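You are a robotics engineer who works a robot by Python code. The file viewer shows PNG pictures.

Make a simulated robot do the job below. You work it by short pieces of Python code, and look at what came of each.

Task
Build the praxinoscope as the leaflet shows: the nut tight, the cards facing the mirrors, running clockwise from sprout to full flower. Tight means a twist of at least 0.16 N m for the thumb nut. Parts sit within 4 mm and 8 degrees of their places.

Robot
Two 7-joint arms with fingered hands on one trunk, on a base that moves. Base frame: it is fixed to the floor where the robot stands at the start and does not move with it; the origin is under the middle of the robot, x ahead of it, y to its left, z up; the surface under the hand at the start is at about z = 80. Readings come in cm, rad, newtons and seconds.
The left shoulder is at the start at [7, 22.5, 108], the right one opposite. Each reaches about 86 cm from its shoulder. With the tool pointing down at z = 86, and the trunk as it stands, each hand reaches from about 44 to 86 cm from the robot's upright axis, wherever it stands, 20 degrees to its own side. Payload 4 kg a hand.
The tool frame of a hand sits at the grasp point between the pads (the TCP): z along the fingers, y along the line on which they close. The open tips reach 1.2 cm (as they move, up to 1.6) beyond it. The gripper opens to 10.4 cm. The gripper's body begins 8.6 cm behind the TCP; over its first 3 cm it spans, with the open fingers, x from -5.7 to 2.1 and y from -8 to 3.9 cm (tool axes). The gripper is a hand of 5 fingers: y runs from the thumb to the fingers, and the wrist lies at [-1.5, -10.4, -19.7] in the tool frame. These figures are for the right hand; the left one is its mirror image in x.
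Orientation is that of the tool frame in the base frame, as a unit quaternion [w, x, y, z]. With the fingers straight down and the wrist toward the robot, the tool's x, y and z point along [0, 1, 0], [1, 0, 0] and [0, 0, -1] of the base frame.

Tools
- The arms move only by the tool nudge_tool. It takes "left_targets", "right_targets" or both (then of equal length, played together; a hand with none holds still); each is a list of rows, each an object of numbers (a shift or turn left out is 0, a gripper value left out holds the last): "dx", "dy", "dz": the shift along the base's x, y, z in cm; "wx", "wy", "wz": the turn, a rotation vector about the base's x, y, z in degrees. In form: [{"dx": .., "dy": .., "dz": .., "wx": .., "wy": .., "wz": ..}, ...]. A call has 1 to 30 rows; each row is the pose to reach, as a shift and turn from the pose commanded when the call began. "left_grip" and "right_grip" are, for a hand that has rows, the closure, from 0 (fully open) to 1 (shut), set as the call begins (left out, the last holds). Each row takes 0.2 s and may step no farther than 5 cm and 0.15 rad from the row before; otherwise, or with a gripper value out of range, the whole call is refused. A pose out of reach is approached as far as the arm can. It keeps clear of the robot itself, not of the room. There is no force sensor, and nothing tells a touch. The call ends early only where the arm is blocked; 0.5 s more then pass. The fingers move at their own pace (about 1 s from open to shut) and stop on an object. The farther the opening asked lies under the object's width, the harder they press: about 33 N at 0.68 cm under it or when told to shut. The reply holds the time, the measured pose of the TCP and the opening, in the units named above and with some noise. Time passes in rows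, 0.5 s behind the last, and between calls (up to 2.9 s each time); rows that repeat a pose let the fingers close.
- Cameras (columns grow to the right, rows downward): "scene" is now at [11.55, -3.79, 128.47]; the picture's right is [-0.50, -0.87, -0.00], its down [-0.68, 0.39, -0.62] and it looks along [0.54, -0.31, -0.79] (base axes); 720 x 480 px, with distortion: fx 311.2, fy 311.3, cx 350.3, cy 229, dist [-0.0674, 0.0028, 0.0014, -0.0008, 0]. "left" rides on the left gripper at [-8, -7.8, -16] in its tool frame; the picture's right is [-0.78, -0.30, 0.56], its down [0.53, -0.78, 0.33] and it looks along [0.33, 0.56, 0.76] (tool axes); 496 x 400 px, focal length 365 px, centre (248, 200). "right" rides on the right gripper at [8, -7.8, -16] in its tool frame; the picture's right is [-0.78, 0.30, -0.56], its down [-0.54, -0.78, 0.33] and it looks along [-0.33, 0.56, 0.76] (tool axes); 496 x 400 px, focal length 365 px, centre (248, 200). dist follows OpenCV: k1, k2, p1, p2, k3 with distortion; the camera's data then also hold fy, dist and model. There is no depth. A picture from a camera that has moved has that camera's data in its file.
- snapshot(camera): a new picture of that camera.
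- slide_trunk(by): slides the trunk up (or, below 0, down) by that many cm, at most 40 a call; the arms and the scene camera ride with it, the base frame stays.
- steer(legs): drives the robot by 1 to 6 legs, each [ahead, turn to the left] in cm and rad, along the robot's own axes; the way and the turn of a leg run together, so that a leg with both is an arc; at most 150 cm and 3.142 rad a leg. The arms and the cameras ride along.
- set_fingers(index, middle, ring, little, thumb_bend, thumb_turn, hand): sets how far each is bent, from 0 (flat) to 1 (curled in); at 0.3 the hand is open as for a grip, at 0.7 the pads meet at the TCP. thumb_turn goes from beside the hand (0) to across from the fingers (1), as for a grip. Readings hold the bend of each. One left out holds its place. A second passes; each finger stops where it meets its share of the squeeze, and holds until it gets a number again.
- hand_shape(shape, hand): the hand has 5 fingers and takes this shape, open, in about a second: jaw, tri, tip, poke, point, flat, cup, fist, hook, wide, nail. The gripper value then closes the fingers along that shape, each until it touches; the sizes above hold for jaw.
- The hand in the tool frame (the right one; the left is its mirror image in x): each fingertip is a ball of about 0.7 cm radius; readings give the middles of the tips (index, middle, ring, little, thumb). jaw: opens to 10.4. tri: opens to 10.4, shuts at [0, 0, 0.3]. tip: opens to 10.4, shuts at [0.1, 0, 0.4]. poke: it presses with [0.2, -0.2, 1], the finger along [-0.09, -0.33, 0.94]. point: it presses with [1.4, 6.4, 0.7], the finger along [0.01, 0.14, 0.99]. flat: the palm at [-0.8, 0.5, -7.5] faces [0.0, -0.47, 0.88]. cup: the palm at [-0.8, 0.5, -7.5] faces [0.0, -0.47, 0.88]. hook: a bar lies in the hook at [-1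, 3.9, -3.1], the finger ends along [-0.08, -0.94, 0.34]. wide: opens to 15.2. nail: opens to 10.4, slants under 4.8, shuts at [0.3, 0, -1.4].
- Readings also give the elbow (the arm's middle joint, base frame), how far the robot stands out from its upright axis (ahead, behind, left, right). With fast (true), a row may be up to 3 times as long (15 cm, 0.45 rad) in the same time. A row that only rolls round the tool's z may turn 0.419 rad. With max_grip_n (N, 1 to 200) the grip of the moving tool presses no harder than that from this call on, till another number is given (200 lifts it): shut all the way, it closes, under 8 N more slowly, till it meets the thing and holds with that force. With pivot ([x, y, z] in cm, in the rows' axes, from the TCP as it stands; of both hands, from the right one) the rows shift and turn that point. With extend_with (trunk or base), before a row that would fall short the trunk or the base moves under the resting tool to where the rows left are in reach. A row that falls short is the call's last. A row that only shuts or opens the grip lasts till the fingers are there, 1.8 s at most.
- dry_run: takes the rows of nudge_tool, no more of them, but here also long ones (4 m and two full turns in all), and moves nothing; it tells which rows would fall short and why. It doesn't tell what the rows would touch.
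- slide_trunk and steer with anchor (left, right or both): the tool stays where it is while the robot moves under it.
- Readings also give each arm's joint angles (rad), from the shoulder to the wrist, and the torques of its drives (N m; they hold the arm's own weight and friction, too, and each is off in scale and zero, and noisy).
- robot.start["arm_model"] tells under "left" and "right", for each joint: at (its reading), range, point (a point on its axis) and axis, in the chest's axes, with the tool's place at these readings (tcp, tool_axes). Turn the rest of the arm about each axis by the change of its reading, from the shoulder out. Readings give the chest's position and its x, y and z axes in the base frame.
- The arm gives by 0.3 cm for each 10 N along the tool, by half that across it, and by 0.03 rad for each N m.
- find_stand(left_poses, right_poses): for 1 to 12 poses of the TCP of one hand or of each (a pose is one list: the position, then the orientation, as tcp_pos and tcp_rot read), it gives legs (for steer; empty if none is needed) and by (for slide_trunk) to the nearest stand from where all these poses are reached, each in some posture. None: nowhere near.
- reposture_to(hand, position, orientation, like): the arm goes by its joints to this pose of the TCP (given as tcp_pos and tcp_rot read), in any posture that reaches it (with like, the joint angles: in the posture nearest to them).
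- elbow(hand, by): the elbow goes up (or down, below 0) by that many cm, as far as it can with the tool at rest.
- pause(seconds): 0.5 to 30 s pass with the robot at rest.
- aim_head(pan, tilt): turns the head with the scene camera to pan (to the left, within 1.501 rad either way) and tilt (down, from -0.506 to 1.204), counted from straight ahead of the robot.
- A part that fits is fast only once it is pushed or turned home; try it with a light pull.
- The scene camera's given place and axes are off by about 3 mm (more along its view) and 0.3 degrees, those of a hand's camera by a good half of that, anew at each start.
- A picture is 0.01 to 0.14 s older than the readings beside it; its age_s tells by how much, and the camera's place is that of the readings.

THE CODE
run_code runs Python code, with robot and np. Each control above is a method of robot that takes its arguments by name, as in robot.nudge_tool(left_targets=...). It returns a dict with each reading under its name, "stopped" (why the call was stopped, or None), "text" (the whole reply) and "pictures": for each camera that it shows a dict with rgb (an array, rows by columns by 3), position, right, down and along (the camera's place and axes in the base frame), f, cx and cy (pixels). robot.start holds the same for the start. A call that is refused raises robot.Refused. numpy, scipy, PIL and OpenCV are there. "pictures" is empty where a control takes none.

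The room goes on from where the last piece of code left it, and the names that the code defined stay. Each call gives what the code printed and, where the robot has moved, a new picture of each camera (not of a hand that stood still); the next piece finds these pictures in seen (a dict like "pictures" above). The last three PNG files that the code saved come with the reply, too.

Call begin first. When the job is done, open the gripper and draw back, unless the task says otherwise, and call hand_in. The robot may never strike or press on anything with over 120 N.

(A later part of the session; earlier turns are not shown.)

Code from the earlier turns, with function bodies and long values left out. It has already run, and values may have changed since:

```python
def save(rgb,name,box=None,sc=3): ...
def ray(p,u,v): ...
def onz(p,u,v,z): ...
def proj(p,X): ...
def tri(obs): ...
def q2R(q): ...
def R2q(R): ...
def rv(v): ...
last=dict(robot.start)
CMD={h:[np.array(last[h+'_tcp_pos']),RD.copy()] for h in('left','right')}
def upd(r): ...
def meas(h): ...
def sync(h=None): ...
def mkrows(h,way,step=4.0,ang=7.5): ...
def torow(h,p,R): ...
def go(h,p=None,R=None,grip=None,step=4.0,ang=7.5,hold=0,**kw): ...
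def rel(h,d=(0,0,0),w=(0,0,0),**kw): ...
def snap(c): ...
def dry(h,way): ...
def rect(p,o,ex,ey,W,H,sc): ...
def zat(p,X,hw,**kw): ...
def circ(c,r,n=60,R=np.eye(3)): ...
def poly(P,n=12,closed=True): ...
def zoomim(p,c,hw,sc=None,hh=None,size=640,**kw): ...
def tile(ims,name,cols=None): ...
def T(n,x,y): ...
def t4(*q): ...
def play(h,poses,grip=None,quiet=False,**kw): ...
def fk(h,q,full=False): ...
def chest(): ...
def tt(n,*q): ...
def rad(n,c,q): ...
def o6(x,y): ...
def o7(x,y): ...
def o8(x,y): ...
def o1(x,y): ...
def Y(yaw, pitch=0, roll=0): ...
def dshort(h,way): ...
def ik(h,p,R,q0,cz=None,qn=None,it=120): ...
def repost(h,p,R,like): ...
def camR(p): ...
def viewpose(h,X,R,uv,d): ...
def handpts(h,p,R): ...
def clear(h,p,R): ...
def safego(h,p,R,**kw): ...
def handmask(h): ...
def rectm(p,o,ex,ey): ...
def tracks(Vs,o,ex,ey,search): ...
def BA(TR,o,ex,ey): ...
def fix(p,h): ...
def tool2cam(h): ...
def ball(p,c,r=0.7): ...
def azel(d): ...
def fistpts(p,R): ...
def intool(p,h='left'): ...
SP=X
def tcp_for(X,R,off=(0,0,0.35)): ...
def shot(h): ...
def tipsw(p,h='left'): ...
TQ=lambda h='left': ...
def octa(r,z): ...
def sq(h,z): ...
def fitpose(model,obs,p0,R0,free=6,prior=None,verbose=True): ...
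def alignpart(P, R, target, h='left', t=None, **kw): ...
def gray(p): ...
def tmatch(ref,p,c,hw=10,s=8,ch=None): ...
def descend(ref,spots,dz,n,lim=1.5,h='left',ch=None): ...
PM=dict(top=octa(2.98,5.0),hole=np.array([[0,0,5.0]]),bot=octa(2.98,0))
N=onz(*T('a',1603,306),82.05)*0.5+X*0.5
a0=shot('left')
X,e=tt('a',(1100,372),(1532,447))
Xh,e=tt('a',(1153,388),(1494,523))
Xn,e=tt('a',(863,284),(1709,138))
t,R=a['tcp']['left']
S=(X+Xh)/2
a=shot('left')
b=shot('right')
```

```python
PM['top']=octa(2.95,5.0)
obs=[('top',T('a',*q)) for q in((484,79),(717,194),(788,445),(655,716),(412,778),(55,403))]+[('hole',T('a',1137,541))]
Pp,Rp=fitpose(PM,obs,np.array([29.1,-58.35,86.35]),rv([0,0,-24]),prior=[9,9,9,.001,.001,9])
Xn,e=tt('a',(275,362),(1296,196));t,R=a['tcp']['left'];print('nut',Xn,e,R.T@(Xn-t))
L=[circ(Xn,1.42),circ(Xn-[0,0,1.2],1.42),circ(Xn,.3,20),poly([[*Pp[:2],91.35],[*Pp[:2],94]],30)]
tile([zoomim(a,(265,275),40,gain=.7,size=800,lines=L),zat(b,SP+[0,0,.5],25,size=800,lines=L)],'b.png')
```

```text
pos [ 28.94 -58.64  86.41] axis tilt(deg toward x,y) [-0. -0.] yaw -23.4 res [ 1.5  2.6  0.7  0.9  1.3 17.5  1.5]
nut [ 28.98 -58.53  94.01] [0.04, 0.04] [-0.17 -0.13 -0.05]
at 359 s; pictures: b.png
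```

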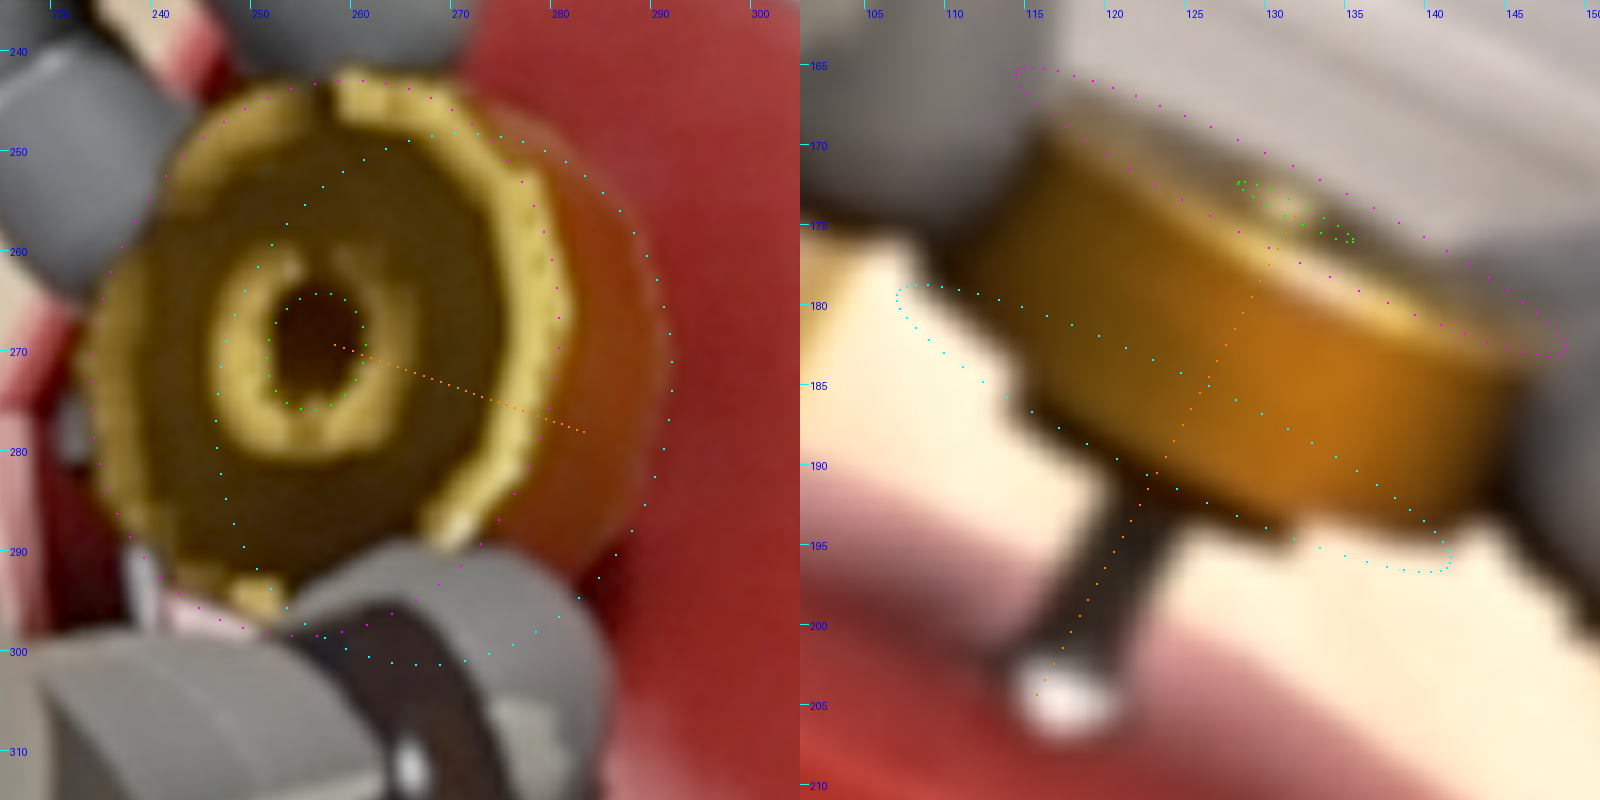

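```python
obs=[('top',T('a',*q)) for q in((484,79),(717,194),(788,445),(655,716),(412,778))]+[('hole',T('a',1137,541))]
Pp,Rp=fitpose(PM,obs,np.array([29.1,-58.35,86.35]),rv([0,0,-24]),prior=[9,9,9,.001,.001,9])
Xn,e=tri([T('b',315,352),T('b',1272,222)]);print(Xn,e)
Xb=tri([T('b',315,352),T('b',1272,222)])[0]-[0,0,1.3]
L=[circ(Xn,1.42),circ(Xn-[0,0,1.15],1.42),circ(Xn-[0,0,1.3],.8,20),poly([[*Pp[:2],91.35],[*Pp[:2],Xn[2]]],30),poly(Pp+PM['top']@Rp.T)]
tile([zoomim(a,(280,275),60,gain=.7,size=800,lines=L),zat(b,SP+[0,0,.5],25,size=800,lines=L)],'c.png')
```

```text
pos [ 28.94 -58.68  86.39] axis tilt(deg toward x,y) [-0.  0.] yaw -24.3 res [2.6 1.9 0.5 1.  0.7 1.2]
[ 28.98 -58.49  93.92] [0.05, 0.05]
at 359 s; pictures: c.png
```

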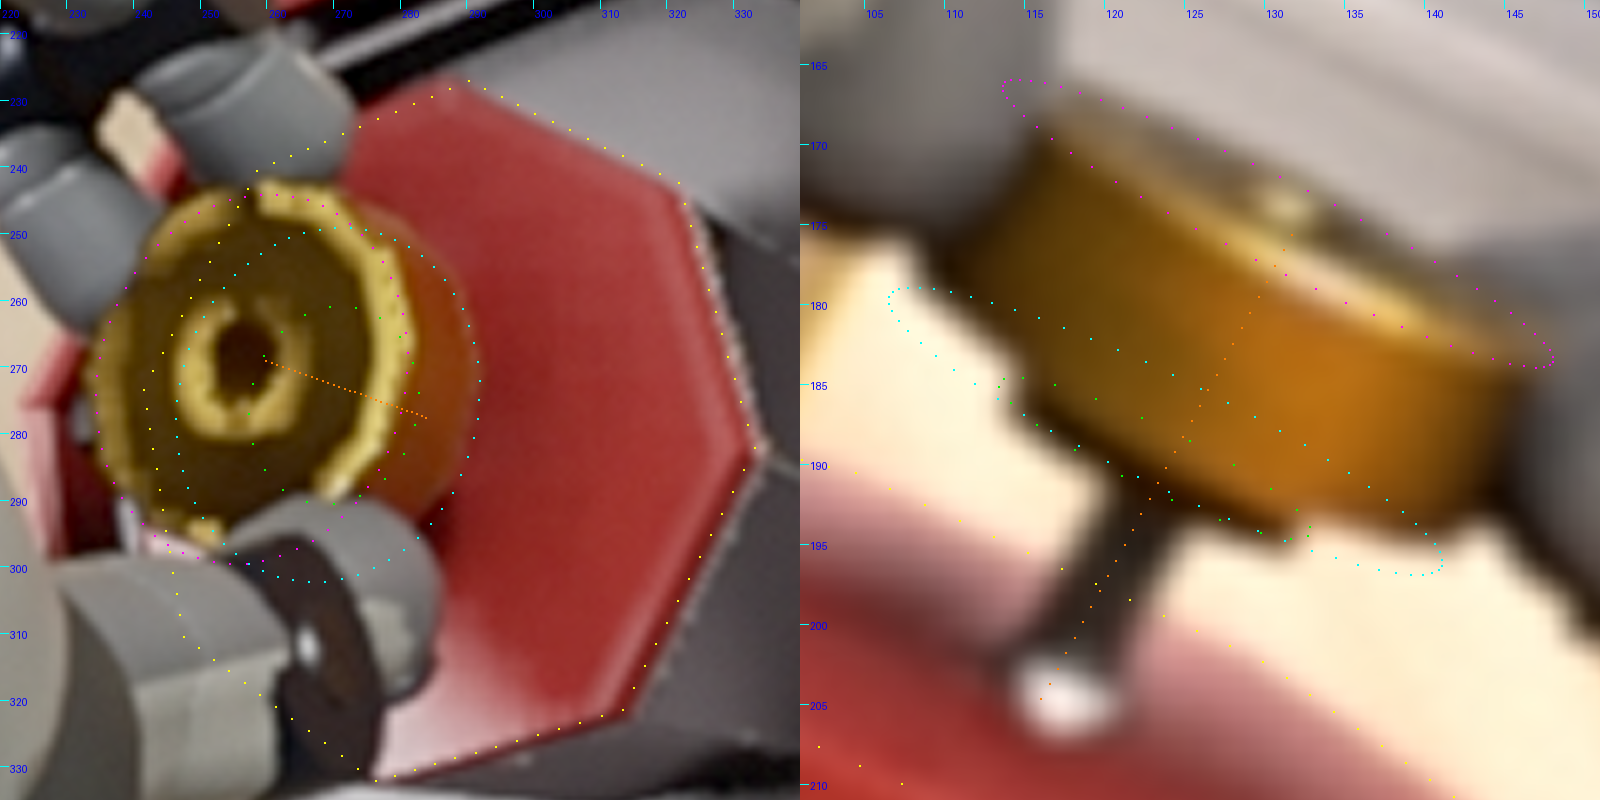

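```python
def tq(h='left',n=4):
    A=[]
    for i in range(n):
        upd(robot.pause(seconds=0.5));A.append(TQ(h))
    return np.mean(A,0)
def jac(h):
    p,R,P,A=fk(h,last[h+'_joint angles'],True);c,Rc=chest()
    return np.vstack([(np.cross(A,p-P)@Rc.T).T/100,(A@Rc.T).T])
SG=np.array([.5,.5,.35,.35,.08,.06,.035])
def wrench(dt,h='left',fo=False):
    J=jac(h)[:3] if fo else jac(h)
    return -np.linalg.lstsq(J.T/SG[:,None],dt/SG,rcond=None)[0]   # on the hand
rel('left',(0,-0.05,-0.1),quiet=True);t0=tq();print(t0)
for i in range(6):
    rel('left',(0,0,-0.13),quiet=True);t1=tq(n=2);F=wrench(t1-t0,fo=True);print(meas('left')[0],CMD['left'][0],t1,F)
    if F[2]>3: break
a=shot('left');b=shot('right')
tile([zoomim(a,(265,275),40,gain=.7,size=800),zat(b,SP,25,size=800)],'a.png')
```

```text
[14.08  3.05  7.32 -0.51 -0.91  0.01  0.1 ]
[ 29.23 -58.3   93.69] [ 29.22 -58.34  93.72] [14.04  2.54  7.48 -0.25 -0.78  0.11  0.1 ] [ 0.84  0.18 -0.11]
[ 29.13 -58.3   93.63] [ 29.22 -58.34  93.59] [13.42  1.54  7.59  0.38 -0.47  0.34  0.13] [2.35 0.79 0.61]
[ 29.19 -58.45  93.63] [ 29.22 -58.34  93.46] [13.59  2.23  7.88  0.07 -0.65  0.32  0.15] [1.7  0.93 0.02]
[ 29.11 -58.38  93.38] [ 29.22 -58.34  93.33] [14.07  1.54  8.03  0.21 -0.69  0.53  0.18] [ 2.09  1.78 -0.45]
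[ 29.2  -58.49  93.21] [ 29.22 -58.34  93.2 ] [13.52  1.06  7.68  0.29 -0.6   0.64  0.18] [2.07 2.33 0.85]
[ 29.19 -58.48  93.2 ] [ 29.22 -58.34  93.07] [12.55  0.88  7.42  0.92 -0.27  0.59  0.16] [3.06 1.78 2.06]
at 371 s; pictures: scene, left, a.png
```

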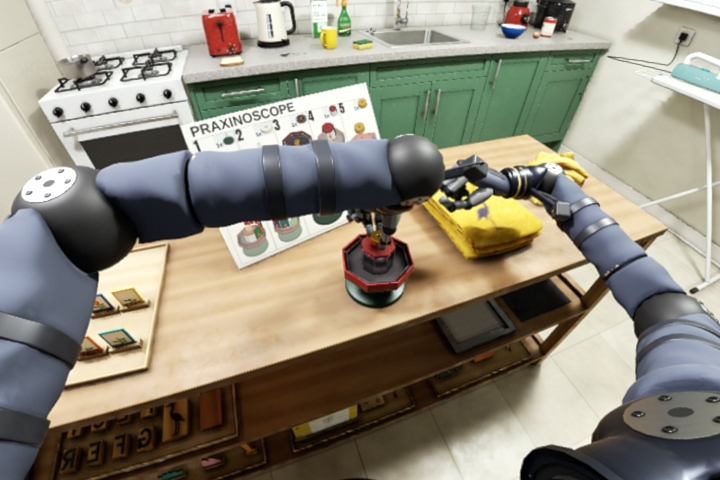

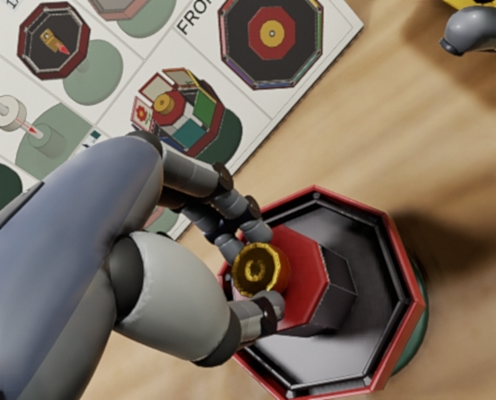

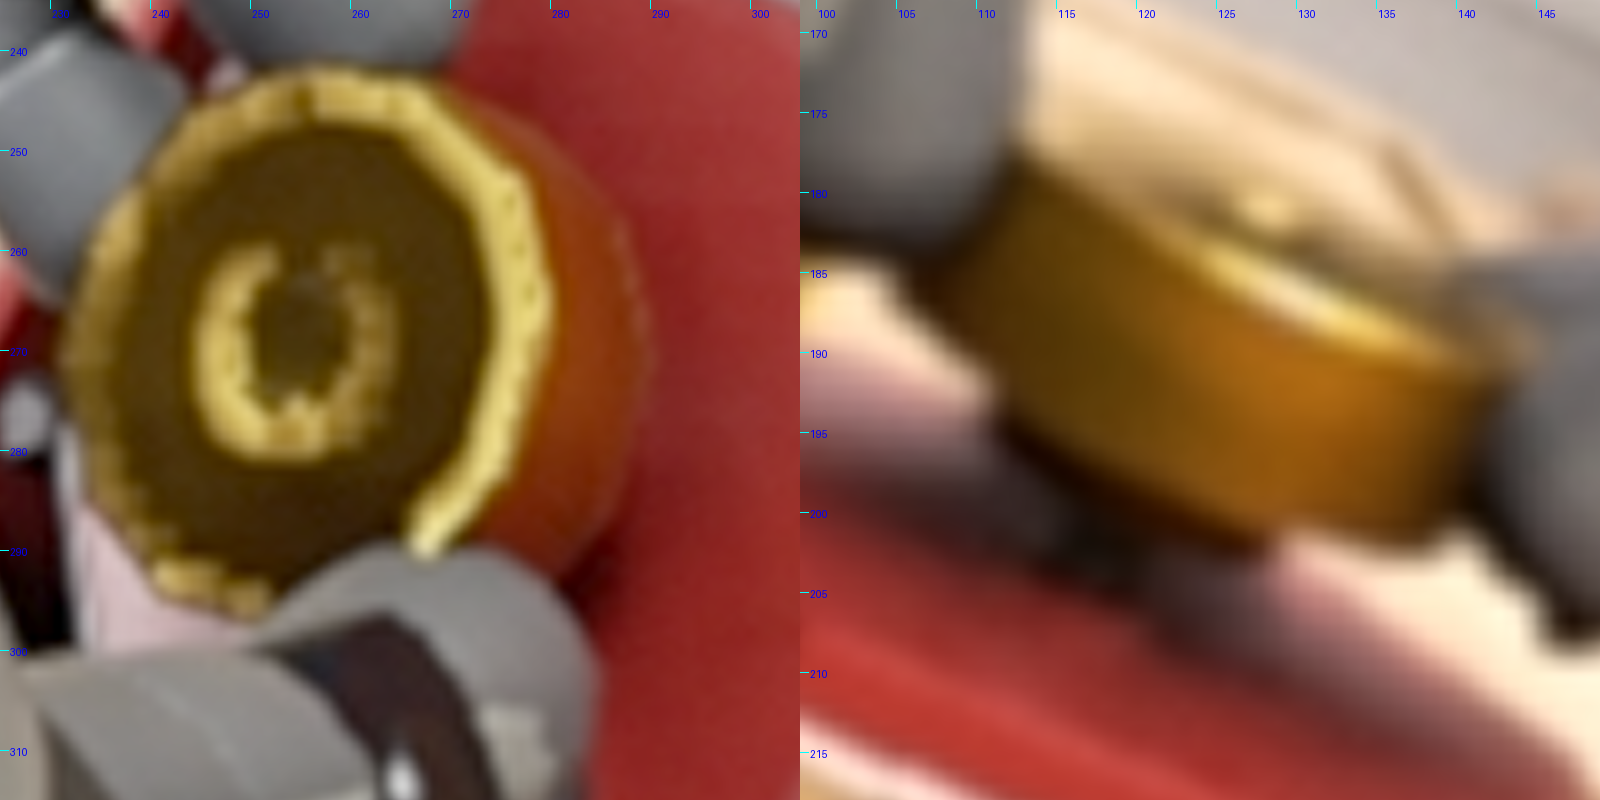

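```python
rel('left',(0.07,0.05,0),quiet=True)
for i in range(5):
    t1=tq(n=2);F=wrench(t1-t0,fo=True);print(meas('left')[0],CMD['left'][0],t1,F)
    if F[2]>3.5: break
    rel('left',(0,0,-0.1),quiet=True)
a=shot('left');b=shot('right');print(a['tips']['left'])
tile([zoomim(a,(265,275),40,gain=.7,size=800),zat(b,SP,25,size=800)],'a.png')
```

```text
[ 29.21 -58.47  93.19] [ 29.29 -58.29  93.07] [12.68  1.84  6.71 -0.04 -0.45  0.35  0.09] [1.21 1.22 3.11]
[ 29.26 -58.27  93.15] [ 29.29 -58.29  92.97] [12.37  1.85  6.06  0.2  -0.33  0.27  0.11] [1.01 1.04 4.4 ]
[[-0.92  1.72  0.38]
 [ 0.9   1.56  0.36]
 [ 2.5  -0.38 -6.56]
 [ 3.58 -0.46 -7.17]
 [-0.08 -2.22  0.4 ]]
at 373 s; pictures: scene, a.png
```

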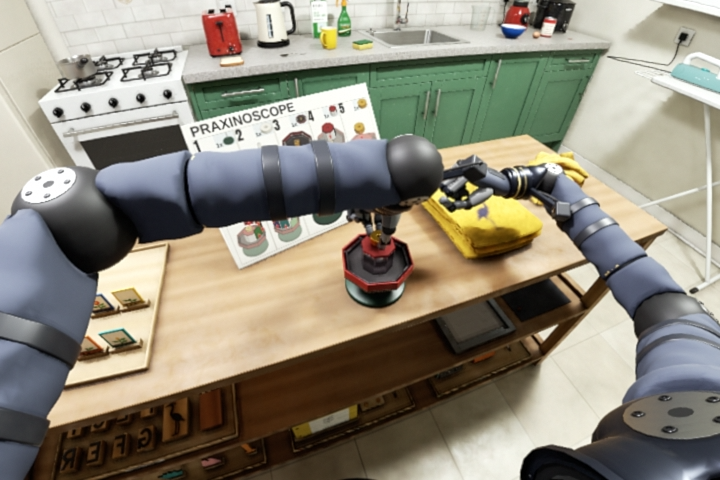

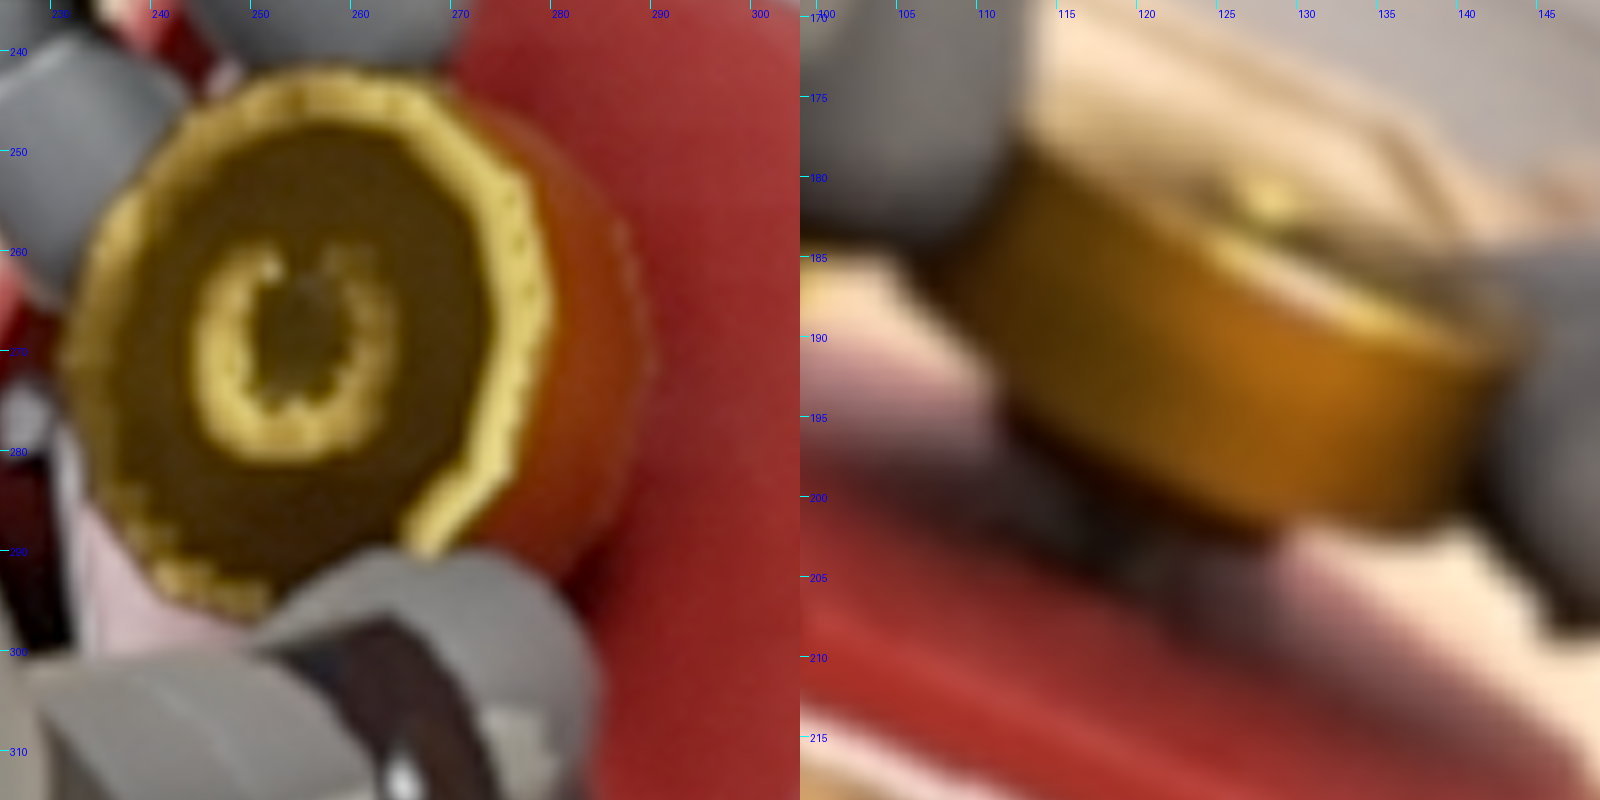

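```python
OFFN=np.array([-0.1,-0.15,0])
AX=CMD['left'][0]+CMD['left'][1]@OFFN;print(AX)
def turnposes(y0,y1,z0,z1,stepdeg=7.5,off=None):
    off=OFFN if off is None else off
    n=int(np.ceil(abs(y1-y0)/stepdeg));P=[]
    for i in range(1,n+1):
        R=Y(y0+(y1-y0)*i/n);P.append((np.r_[AX[:2],z0+(z1-z0)*i/n]-R@off,R))
    return P
ims=[];z=92.97
for y0,y1 in((-15,-45),(-45,-75),(-75,-105),(-105,-135)):
    play('left',turnposes(y0,y1,z,z-0.01));z-=0.01
    t1=tq(n=2);a=shot('left');b=shot('right');print(y1,t1,a['tips']['left'][[0,1,4]].ravel(),a['tcp']['left'][0]+a['tcp']['left'][1]@OFFN)
    ims+=[zoomim(a,(265,275),40,gain=.7,size=450),zoomim(b,(120,200),50,size=450)]
tile(ims,'a.png',cols=4)
```

```text
[ 29.11 -58.35  92.97]
left at [ 29.15 -58.54  93.27] err [-0.14 -0.15  0.31] [-0.18  0.42  0.18] w 2.19 t 374.7
-45 [13.21  1.05  6.92  1.14 -0.01  0.36  0.09] [-0.92  1.72  0.38  0.87  1.49  0.42 -0.08 -2.22  0.4 ] [ 29.   -58.4   93.25]
left at [ 29.27 -58.46  93.19] err [0.02 0.01 0.24] [ 0.01 -0.11  0.29] w 2.19 t 376.8
-75 [13.54  1.62  7.12  0.52 -0.26  0.53  0.12] [-0.92  1.72  0.38  0.87  1.49  0.42  0.03 -2.1   0.35] [ 29.11 -58.35  93.21]
left at [ 29.23 -58.64  93.15] err [ 0.06 -0.12  0.21] [-0.14 -0.21  0.52] w 2.23 t 378.9
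-105 [13.75  0.14  5.78  1.96  0.35  0.14  0.14] [-0.79  1.67  0.37  0.8   1.5   0.36 -0.06 -2.11  0.17] [ 29.06 -58.46  93.21]
left at [ 28.97 -58.54  93.09] err [-0.11 -0.01  0.16] [-0.15 -0.06  0.18] w 2.27 t 381.3
-135 [13.87  1.35  4.45  1.52  0.36 -0.39  0.18] [-0.79  1.67  0.37  0.75  1.51  0.38  0.03 -2.1   0.29] [ 29.05 -58.41  93.13]
at 382 s; pictures: scene, left, a.png
```

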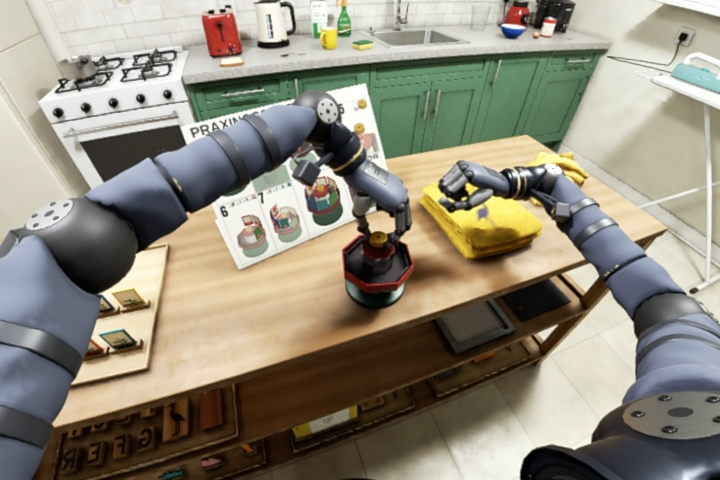

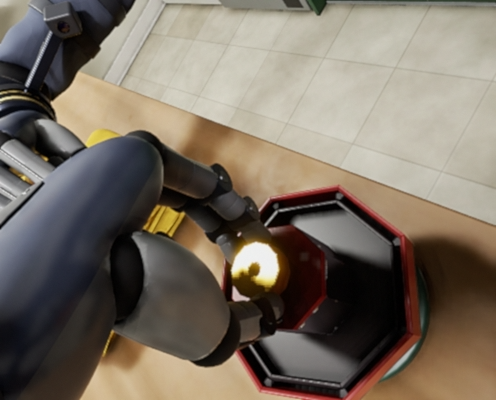

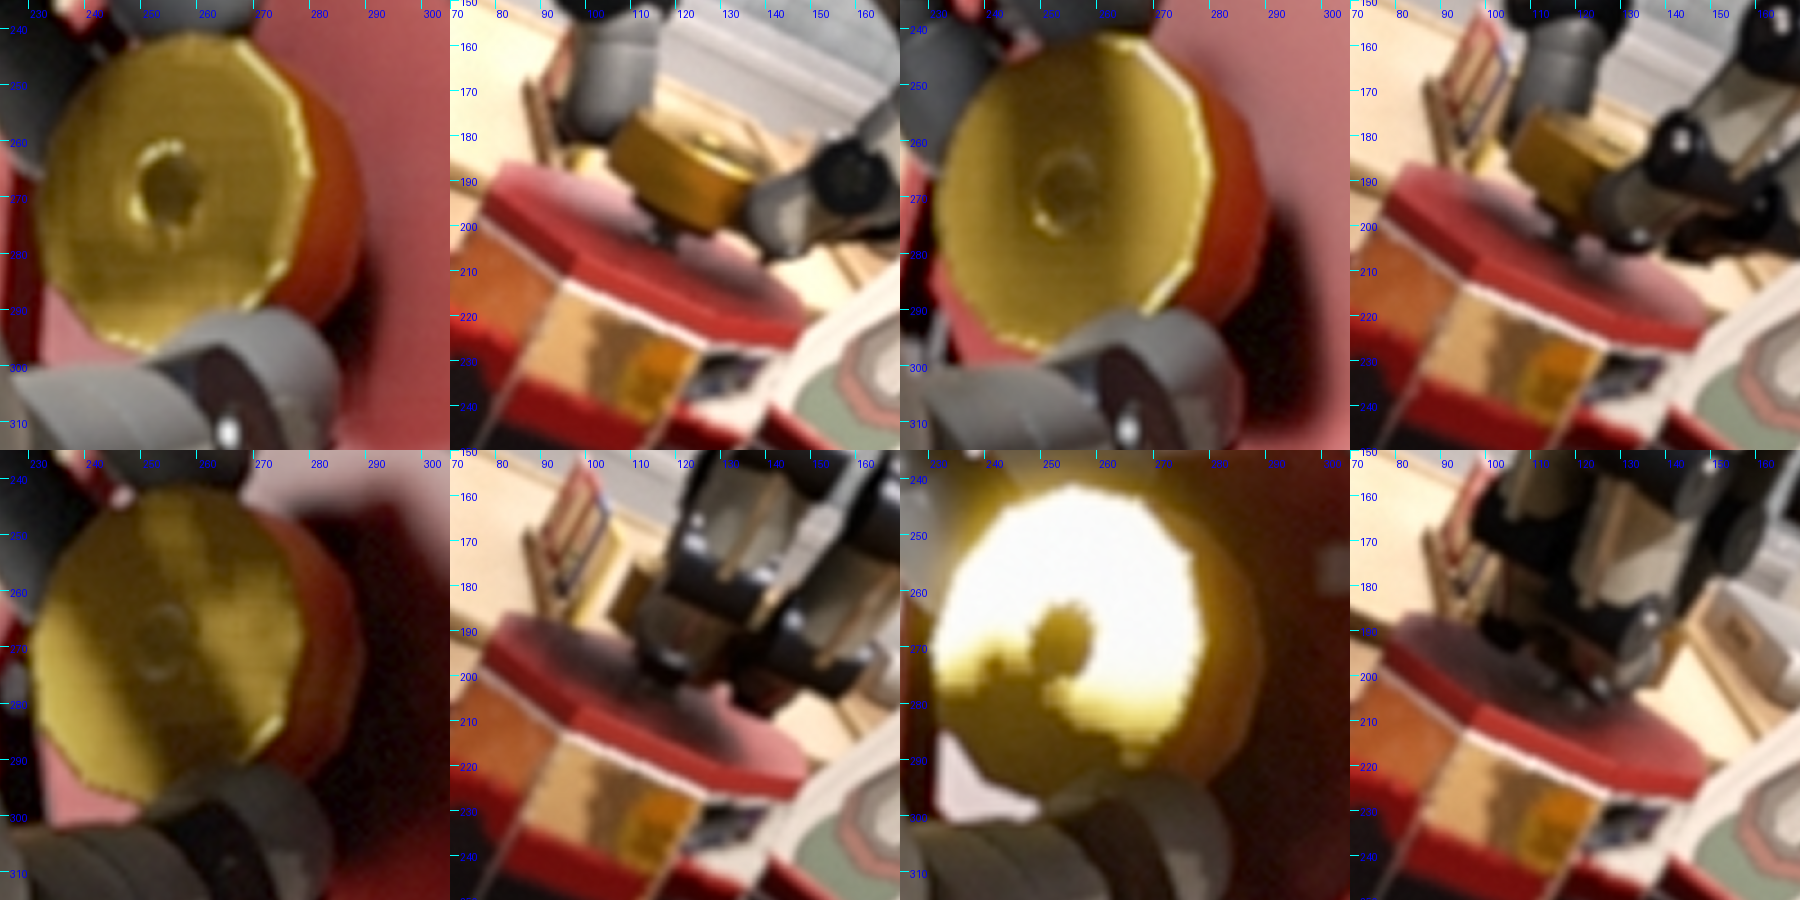

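```python
rel('left',grip=0.6,hold=1)
play('left',turnposes(-135,-15,93.15,93.15,stepdeg=15))
a=shot('left');b=shot('right');NB=[b]
tile([zoomim(a,(265,275),40,gain=.7,size=800),zoomim(b,(121,198),25,size=800)],'a.png')
```

```text
left at [ 29.08 -58.49  92.95] err [0.   0.04 0.02] [-0.04 -0.11  0.23] w 4.19 t 383.9
Traceback (most recent call last):
  File "code80", line 3, in <module>
    play('left',turnposes(-135,-15,93.15,93.15,stepdeg=15))
    ~~~~^^^^^^^^^^^^^^^^^^^^^^^^^^^^^^^^^^^^^^^^^^^^^^^^^^^
  File "code12", line 8, in play
    r=upd(robot.nudge_tool(**a,**kw))
          ~~~~~~~~~~~~~~~~^^^^^^^^^^
Refused: row 1 steps farther than a row can; nothing moved
at 384 s; pictures: scene, left
```

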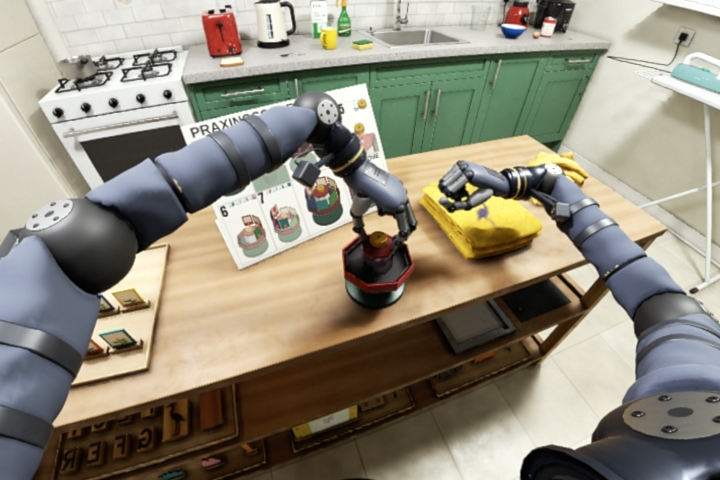

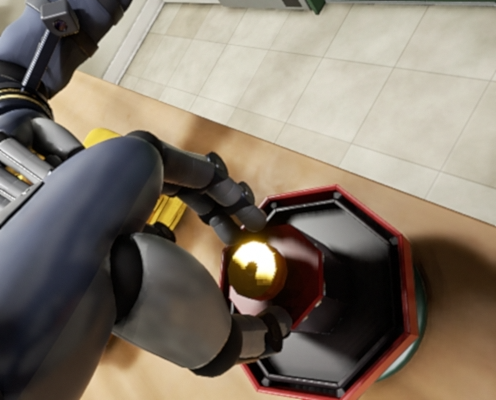

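```python
play('left',turnposes(-135,-15,93.1,93.1,stepdeg=8))
a=shot('left');b=shot('right');NB=[b]
tile([zoomim(a,(265,275),40,gain=.7,size=800),zoomim(b,(121,198),25,size=800)],'a.png')
```

```text
left at [ 29.1  -58.46  93.12] err [-0.19 -0.17  0.02] [0.02 0.16 0.3 ] w 4.19 t 387.3
at 387 s; pictures: scene, left, a.png
```

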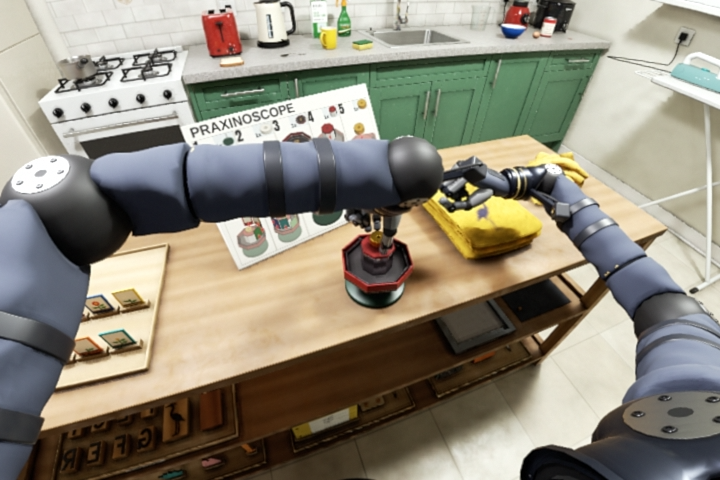

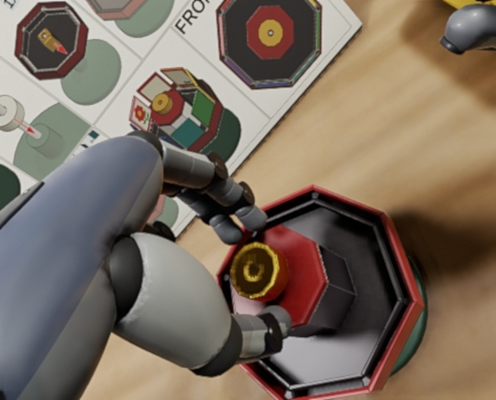

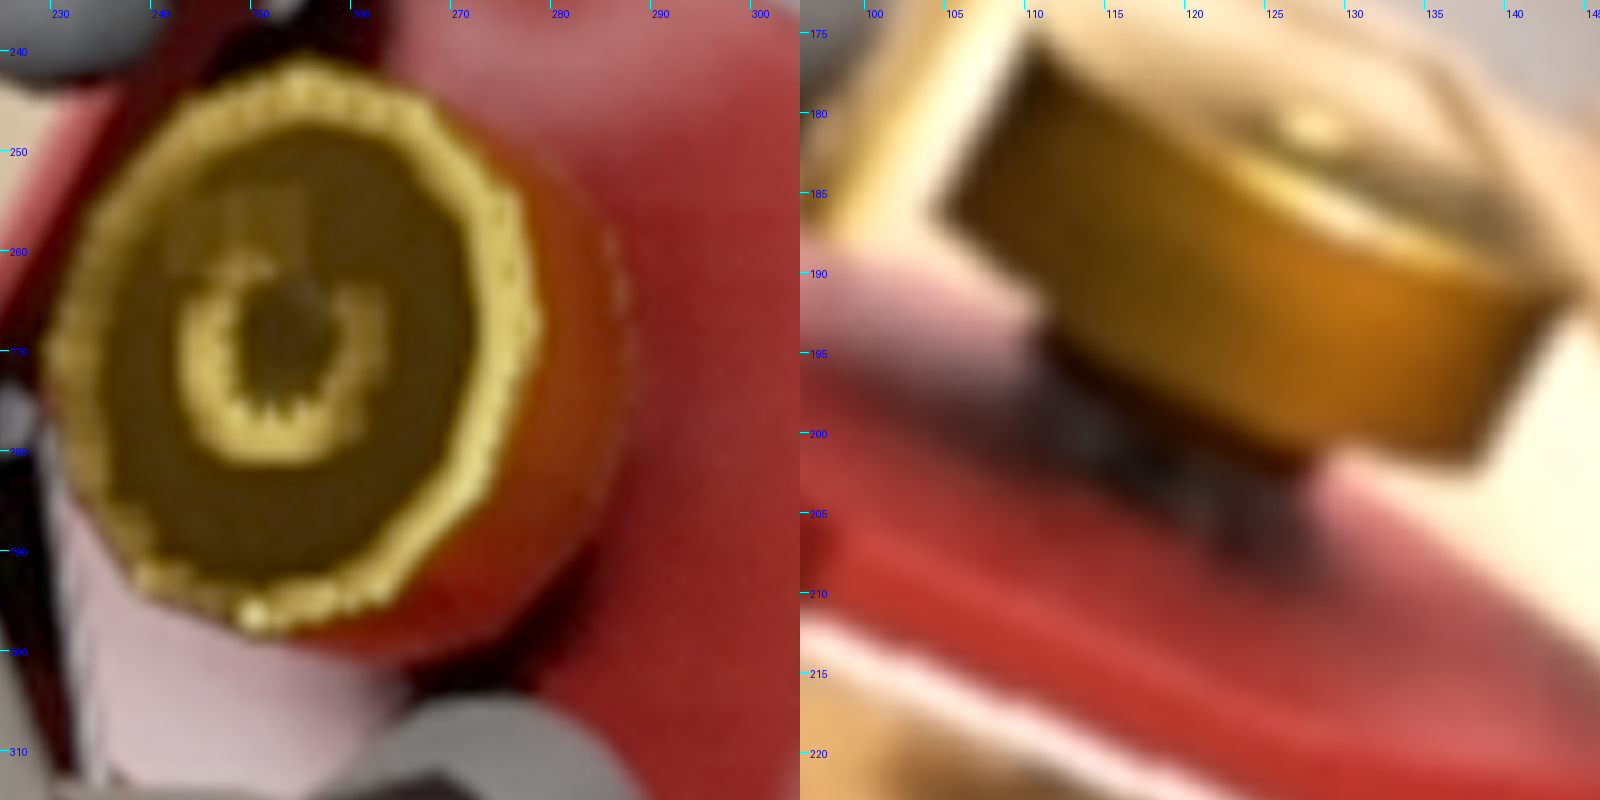

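```python
def nuth(b):
    d1,m1=tmatch(NB[0],b,(138,201),hw=5,s=8);d2,m2=tmatch(NB[0],b,(106,184),hw=4,s=6);d0,m0=tmatch(NB[0],b,(98,212),hw=7,s=5)
    dn=np.array([-0.47,0.88]);return np.round([(d1-d0)@dn*0.0815,(d2-d0)@dn*0.0815],3),np.round([m1,m2,m0],2),np.round(d0,1)
def stroke(z,press=0.12,F=10,y0=-15,y1=-135):
    play('left',turnposes(y0+0.01,y0,z,z),quiet=True)
    rel('left',grip=1.0,max_grip_n=F,hold=1,quiet=True)
    w=last['left_grip_width']
    rel('left',(0,0,-press),quiet=True)
    play('left',turnposes(y0,y1,z-press,z-press-0.03),quiet=True)
    t1=tq(n=2);a=shot('left');e=meas('left')[0]-CMD['left'][0]
    rel('left',grip=0.6,hold=0,quiet=True);t2=tq(n=2)
    play('left',turnposes(y1,y0,z,z,stepdeg=8),quiet=True)
    b=shot('right');NB.append(b)
    print('w',w,'err',e,'dtq',t1-t2,'wrench',wrench(t1-t2),'nut',*nuth(b))
    return a,b
AX[:2]+=[0.02,0.0]
ims=[]
for i in range(3):
    a,b=stroke(93.1-0.03*i);ims+=[zoomim(b,(121,200),30,size=600)]
tile(ims,'a.png')
```

```text
w 2.2 err [-0.18  0.03  0.09] dtq [ 0.91 -0.14  0.28 -0.24 -0.14  0.49 -0.06] wrench [-1.04  1.61 -0.76  0.02 -0.27  0.23] nut [0.01 0.01] [0.99 0.99 0.99] [-0.3  0.3]
w 2.24 err [-0.08 -0.22 -0.03] dtq [-1.04 -0.27 -1.07  0.4   0.02 -0.71  0.1 ] wrench [ 1.76 -1.35  2.49 -0.1   0.76 -0.45] nut [0.06 0.05] [0.97 0.99 0.98] [0.4 0.7]
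w 2.31 err [-0.02 -0.07  0.06] dtq [-0.9   0.22 -0.55  0.33  0.02 -0.72  0.1 ] wrench [ 1.44 -2.48  1.15  0.06  0.57 -0.32] nut [0.05 0.12] [0.96 0.99 0.99] [-0.4  0.3]
at 428 s; pictures: scene, a.png
```

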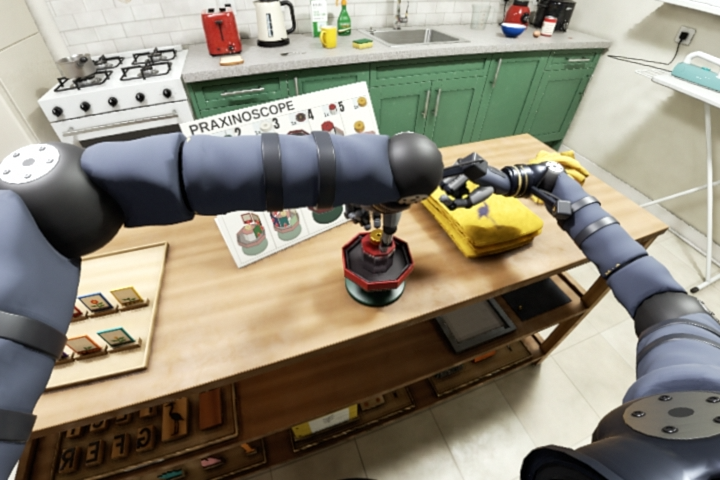

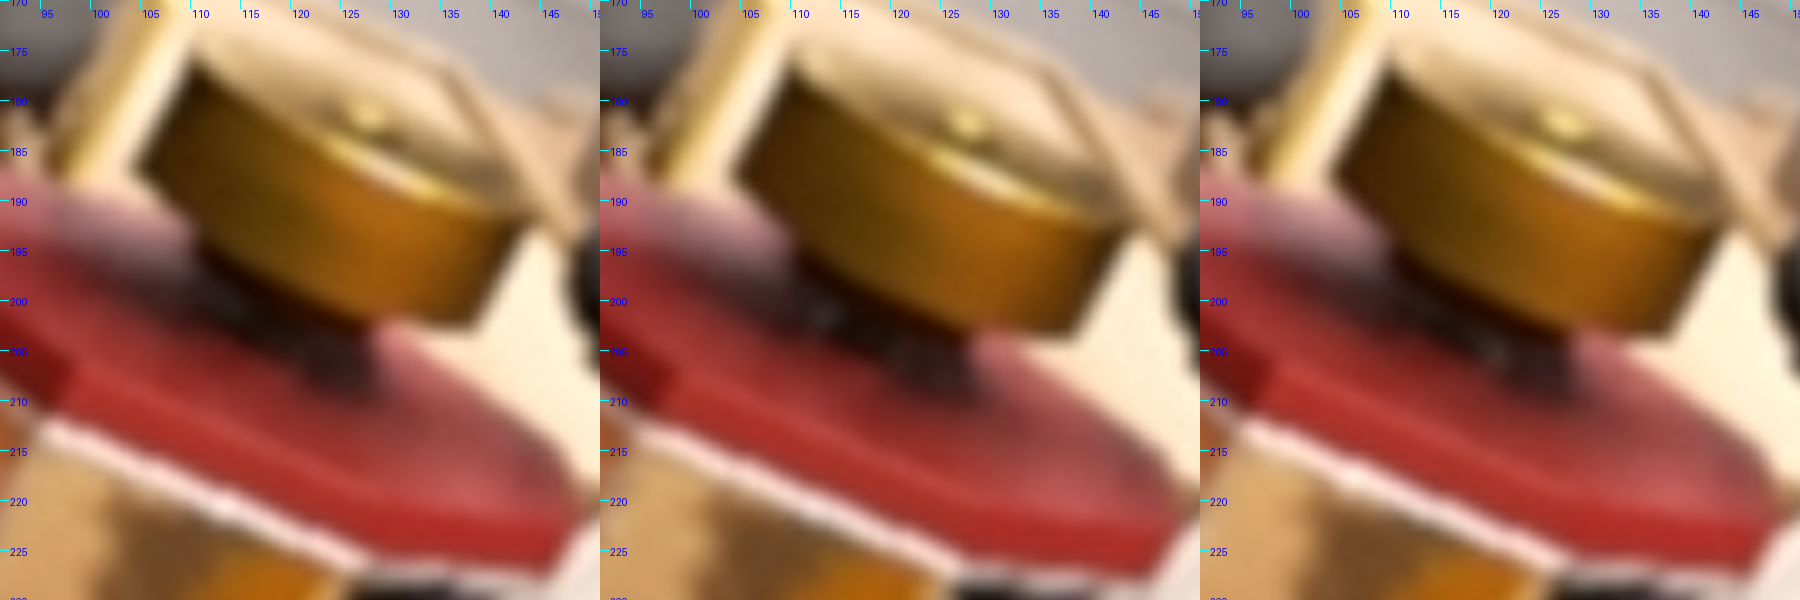

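```python
ims=[];ims2=[]
for i in range(6):
    a,b=stroke(93.0-0.027*i,press=0.06);ims+=[zoomim(b,(121,200),30,size=500)];ims2+=[zoomim(a,(290,285),130,size=500,gain=.7)]
    h_,m_,d0=nuth(b)
    if m_[2]<0.9 or np.abs(d0).max()>2: print('changed');break
tile(ims,'a.png',cols=3);tile(ims2,'b.png',cols=3)
```

```text
w 2.41 err [-0.29 -0.1  -0.02] dtq [ 0.41  1.33 -0.35 -0.58 -0.43 -0.14 -0.04] wrench [-2.25 -1.52 -0.1   0.31 -0.01  0.22] nut [0.06 0.14] [0.92 0.99 0.99] [-0.7  0. ]
w 2.32 err [-0.06 -0.2   0.09] dtq [-1.16 -0.59 -1.43  0.49  0.07 -0.88  0.13] wrench [ 2.04 -0.72  3.22 -0.32  0.91 -0.64] nut [0.1  0.19] [0.91 0.99 0.99] [ 0.1 -0.1]
w 2.32 err [-0.14 -0.12 -0.02] dtq [ 0.22 -0.02  0.54  0.73  0.32 -0.38  0.11] wrench [ 2.74 -3.66 -1.65  0.33  0.18 -0.09] nut [0.15 0.26] [0.87 0.98 0.99] [-0.2  0. ]
w 2.2 err [-0.19  0.05  0.11] dtq [-0.13  0.04  0.27 -0.12 -0.19  0.4  -0.1 ] wrench [-1.07  0.79  0.13  0.15 -0.14  0.3 ] nut [0.16 0.27] [0.85 0.98 0.99] [-0.2 -0.1]
w 2.03 err [-0.11 -0.03  0.05] dtq [-0.68  0.63 -1.15  0.76  0.16 -0.86  0.05] wrench [ 1.85 -5.7   1.86  0.54  0.65 -0.09] nut [0.17 0.29] [0.83 0.97 1.  ] [-0.1 -0. ]
w 2.0 err [-0.03 -0.02  0.02] dtq [-0.11 -0.29 -0.39 -0.02 -0.01  0.2   0.04] wrench [-0.29  1.01  1.31  0.03  0.03 -0.  ] nut [0.15 0.3 ] [0.81 0.96 0.99] [-0.6 -0.1]
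at 509 s; pictures: scene, left, a.png, b.png
```

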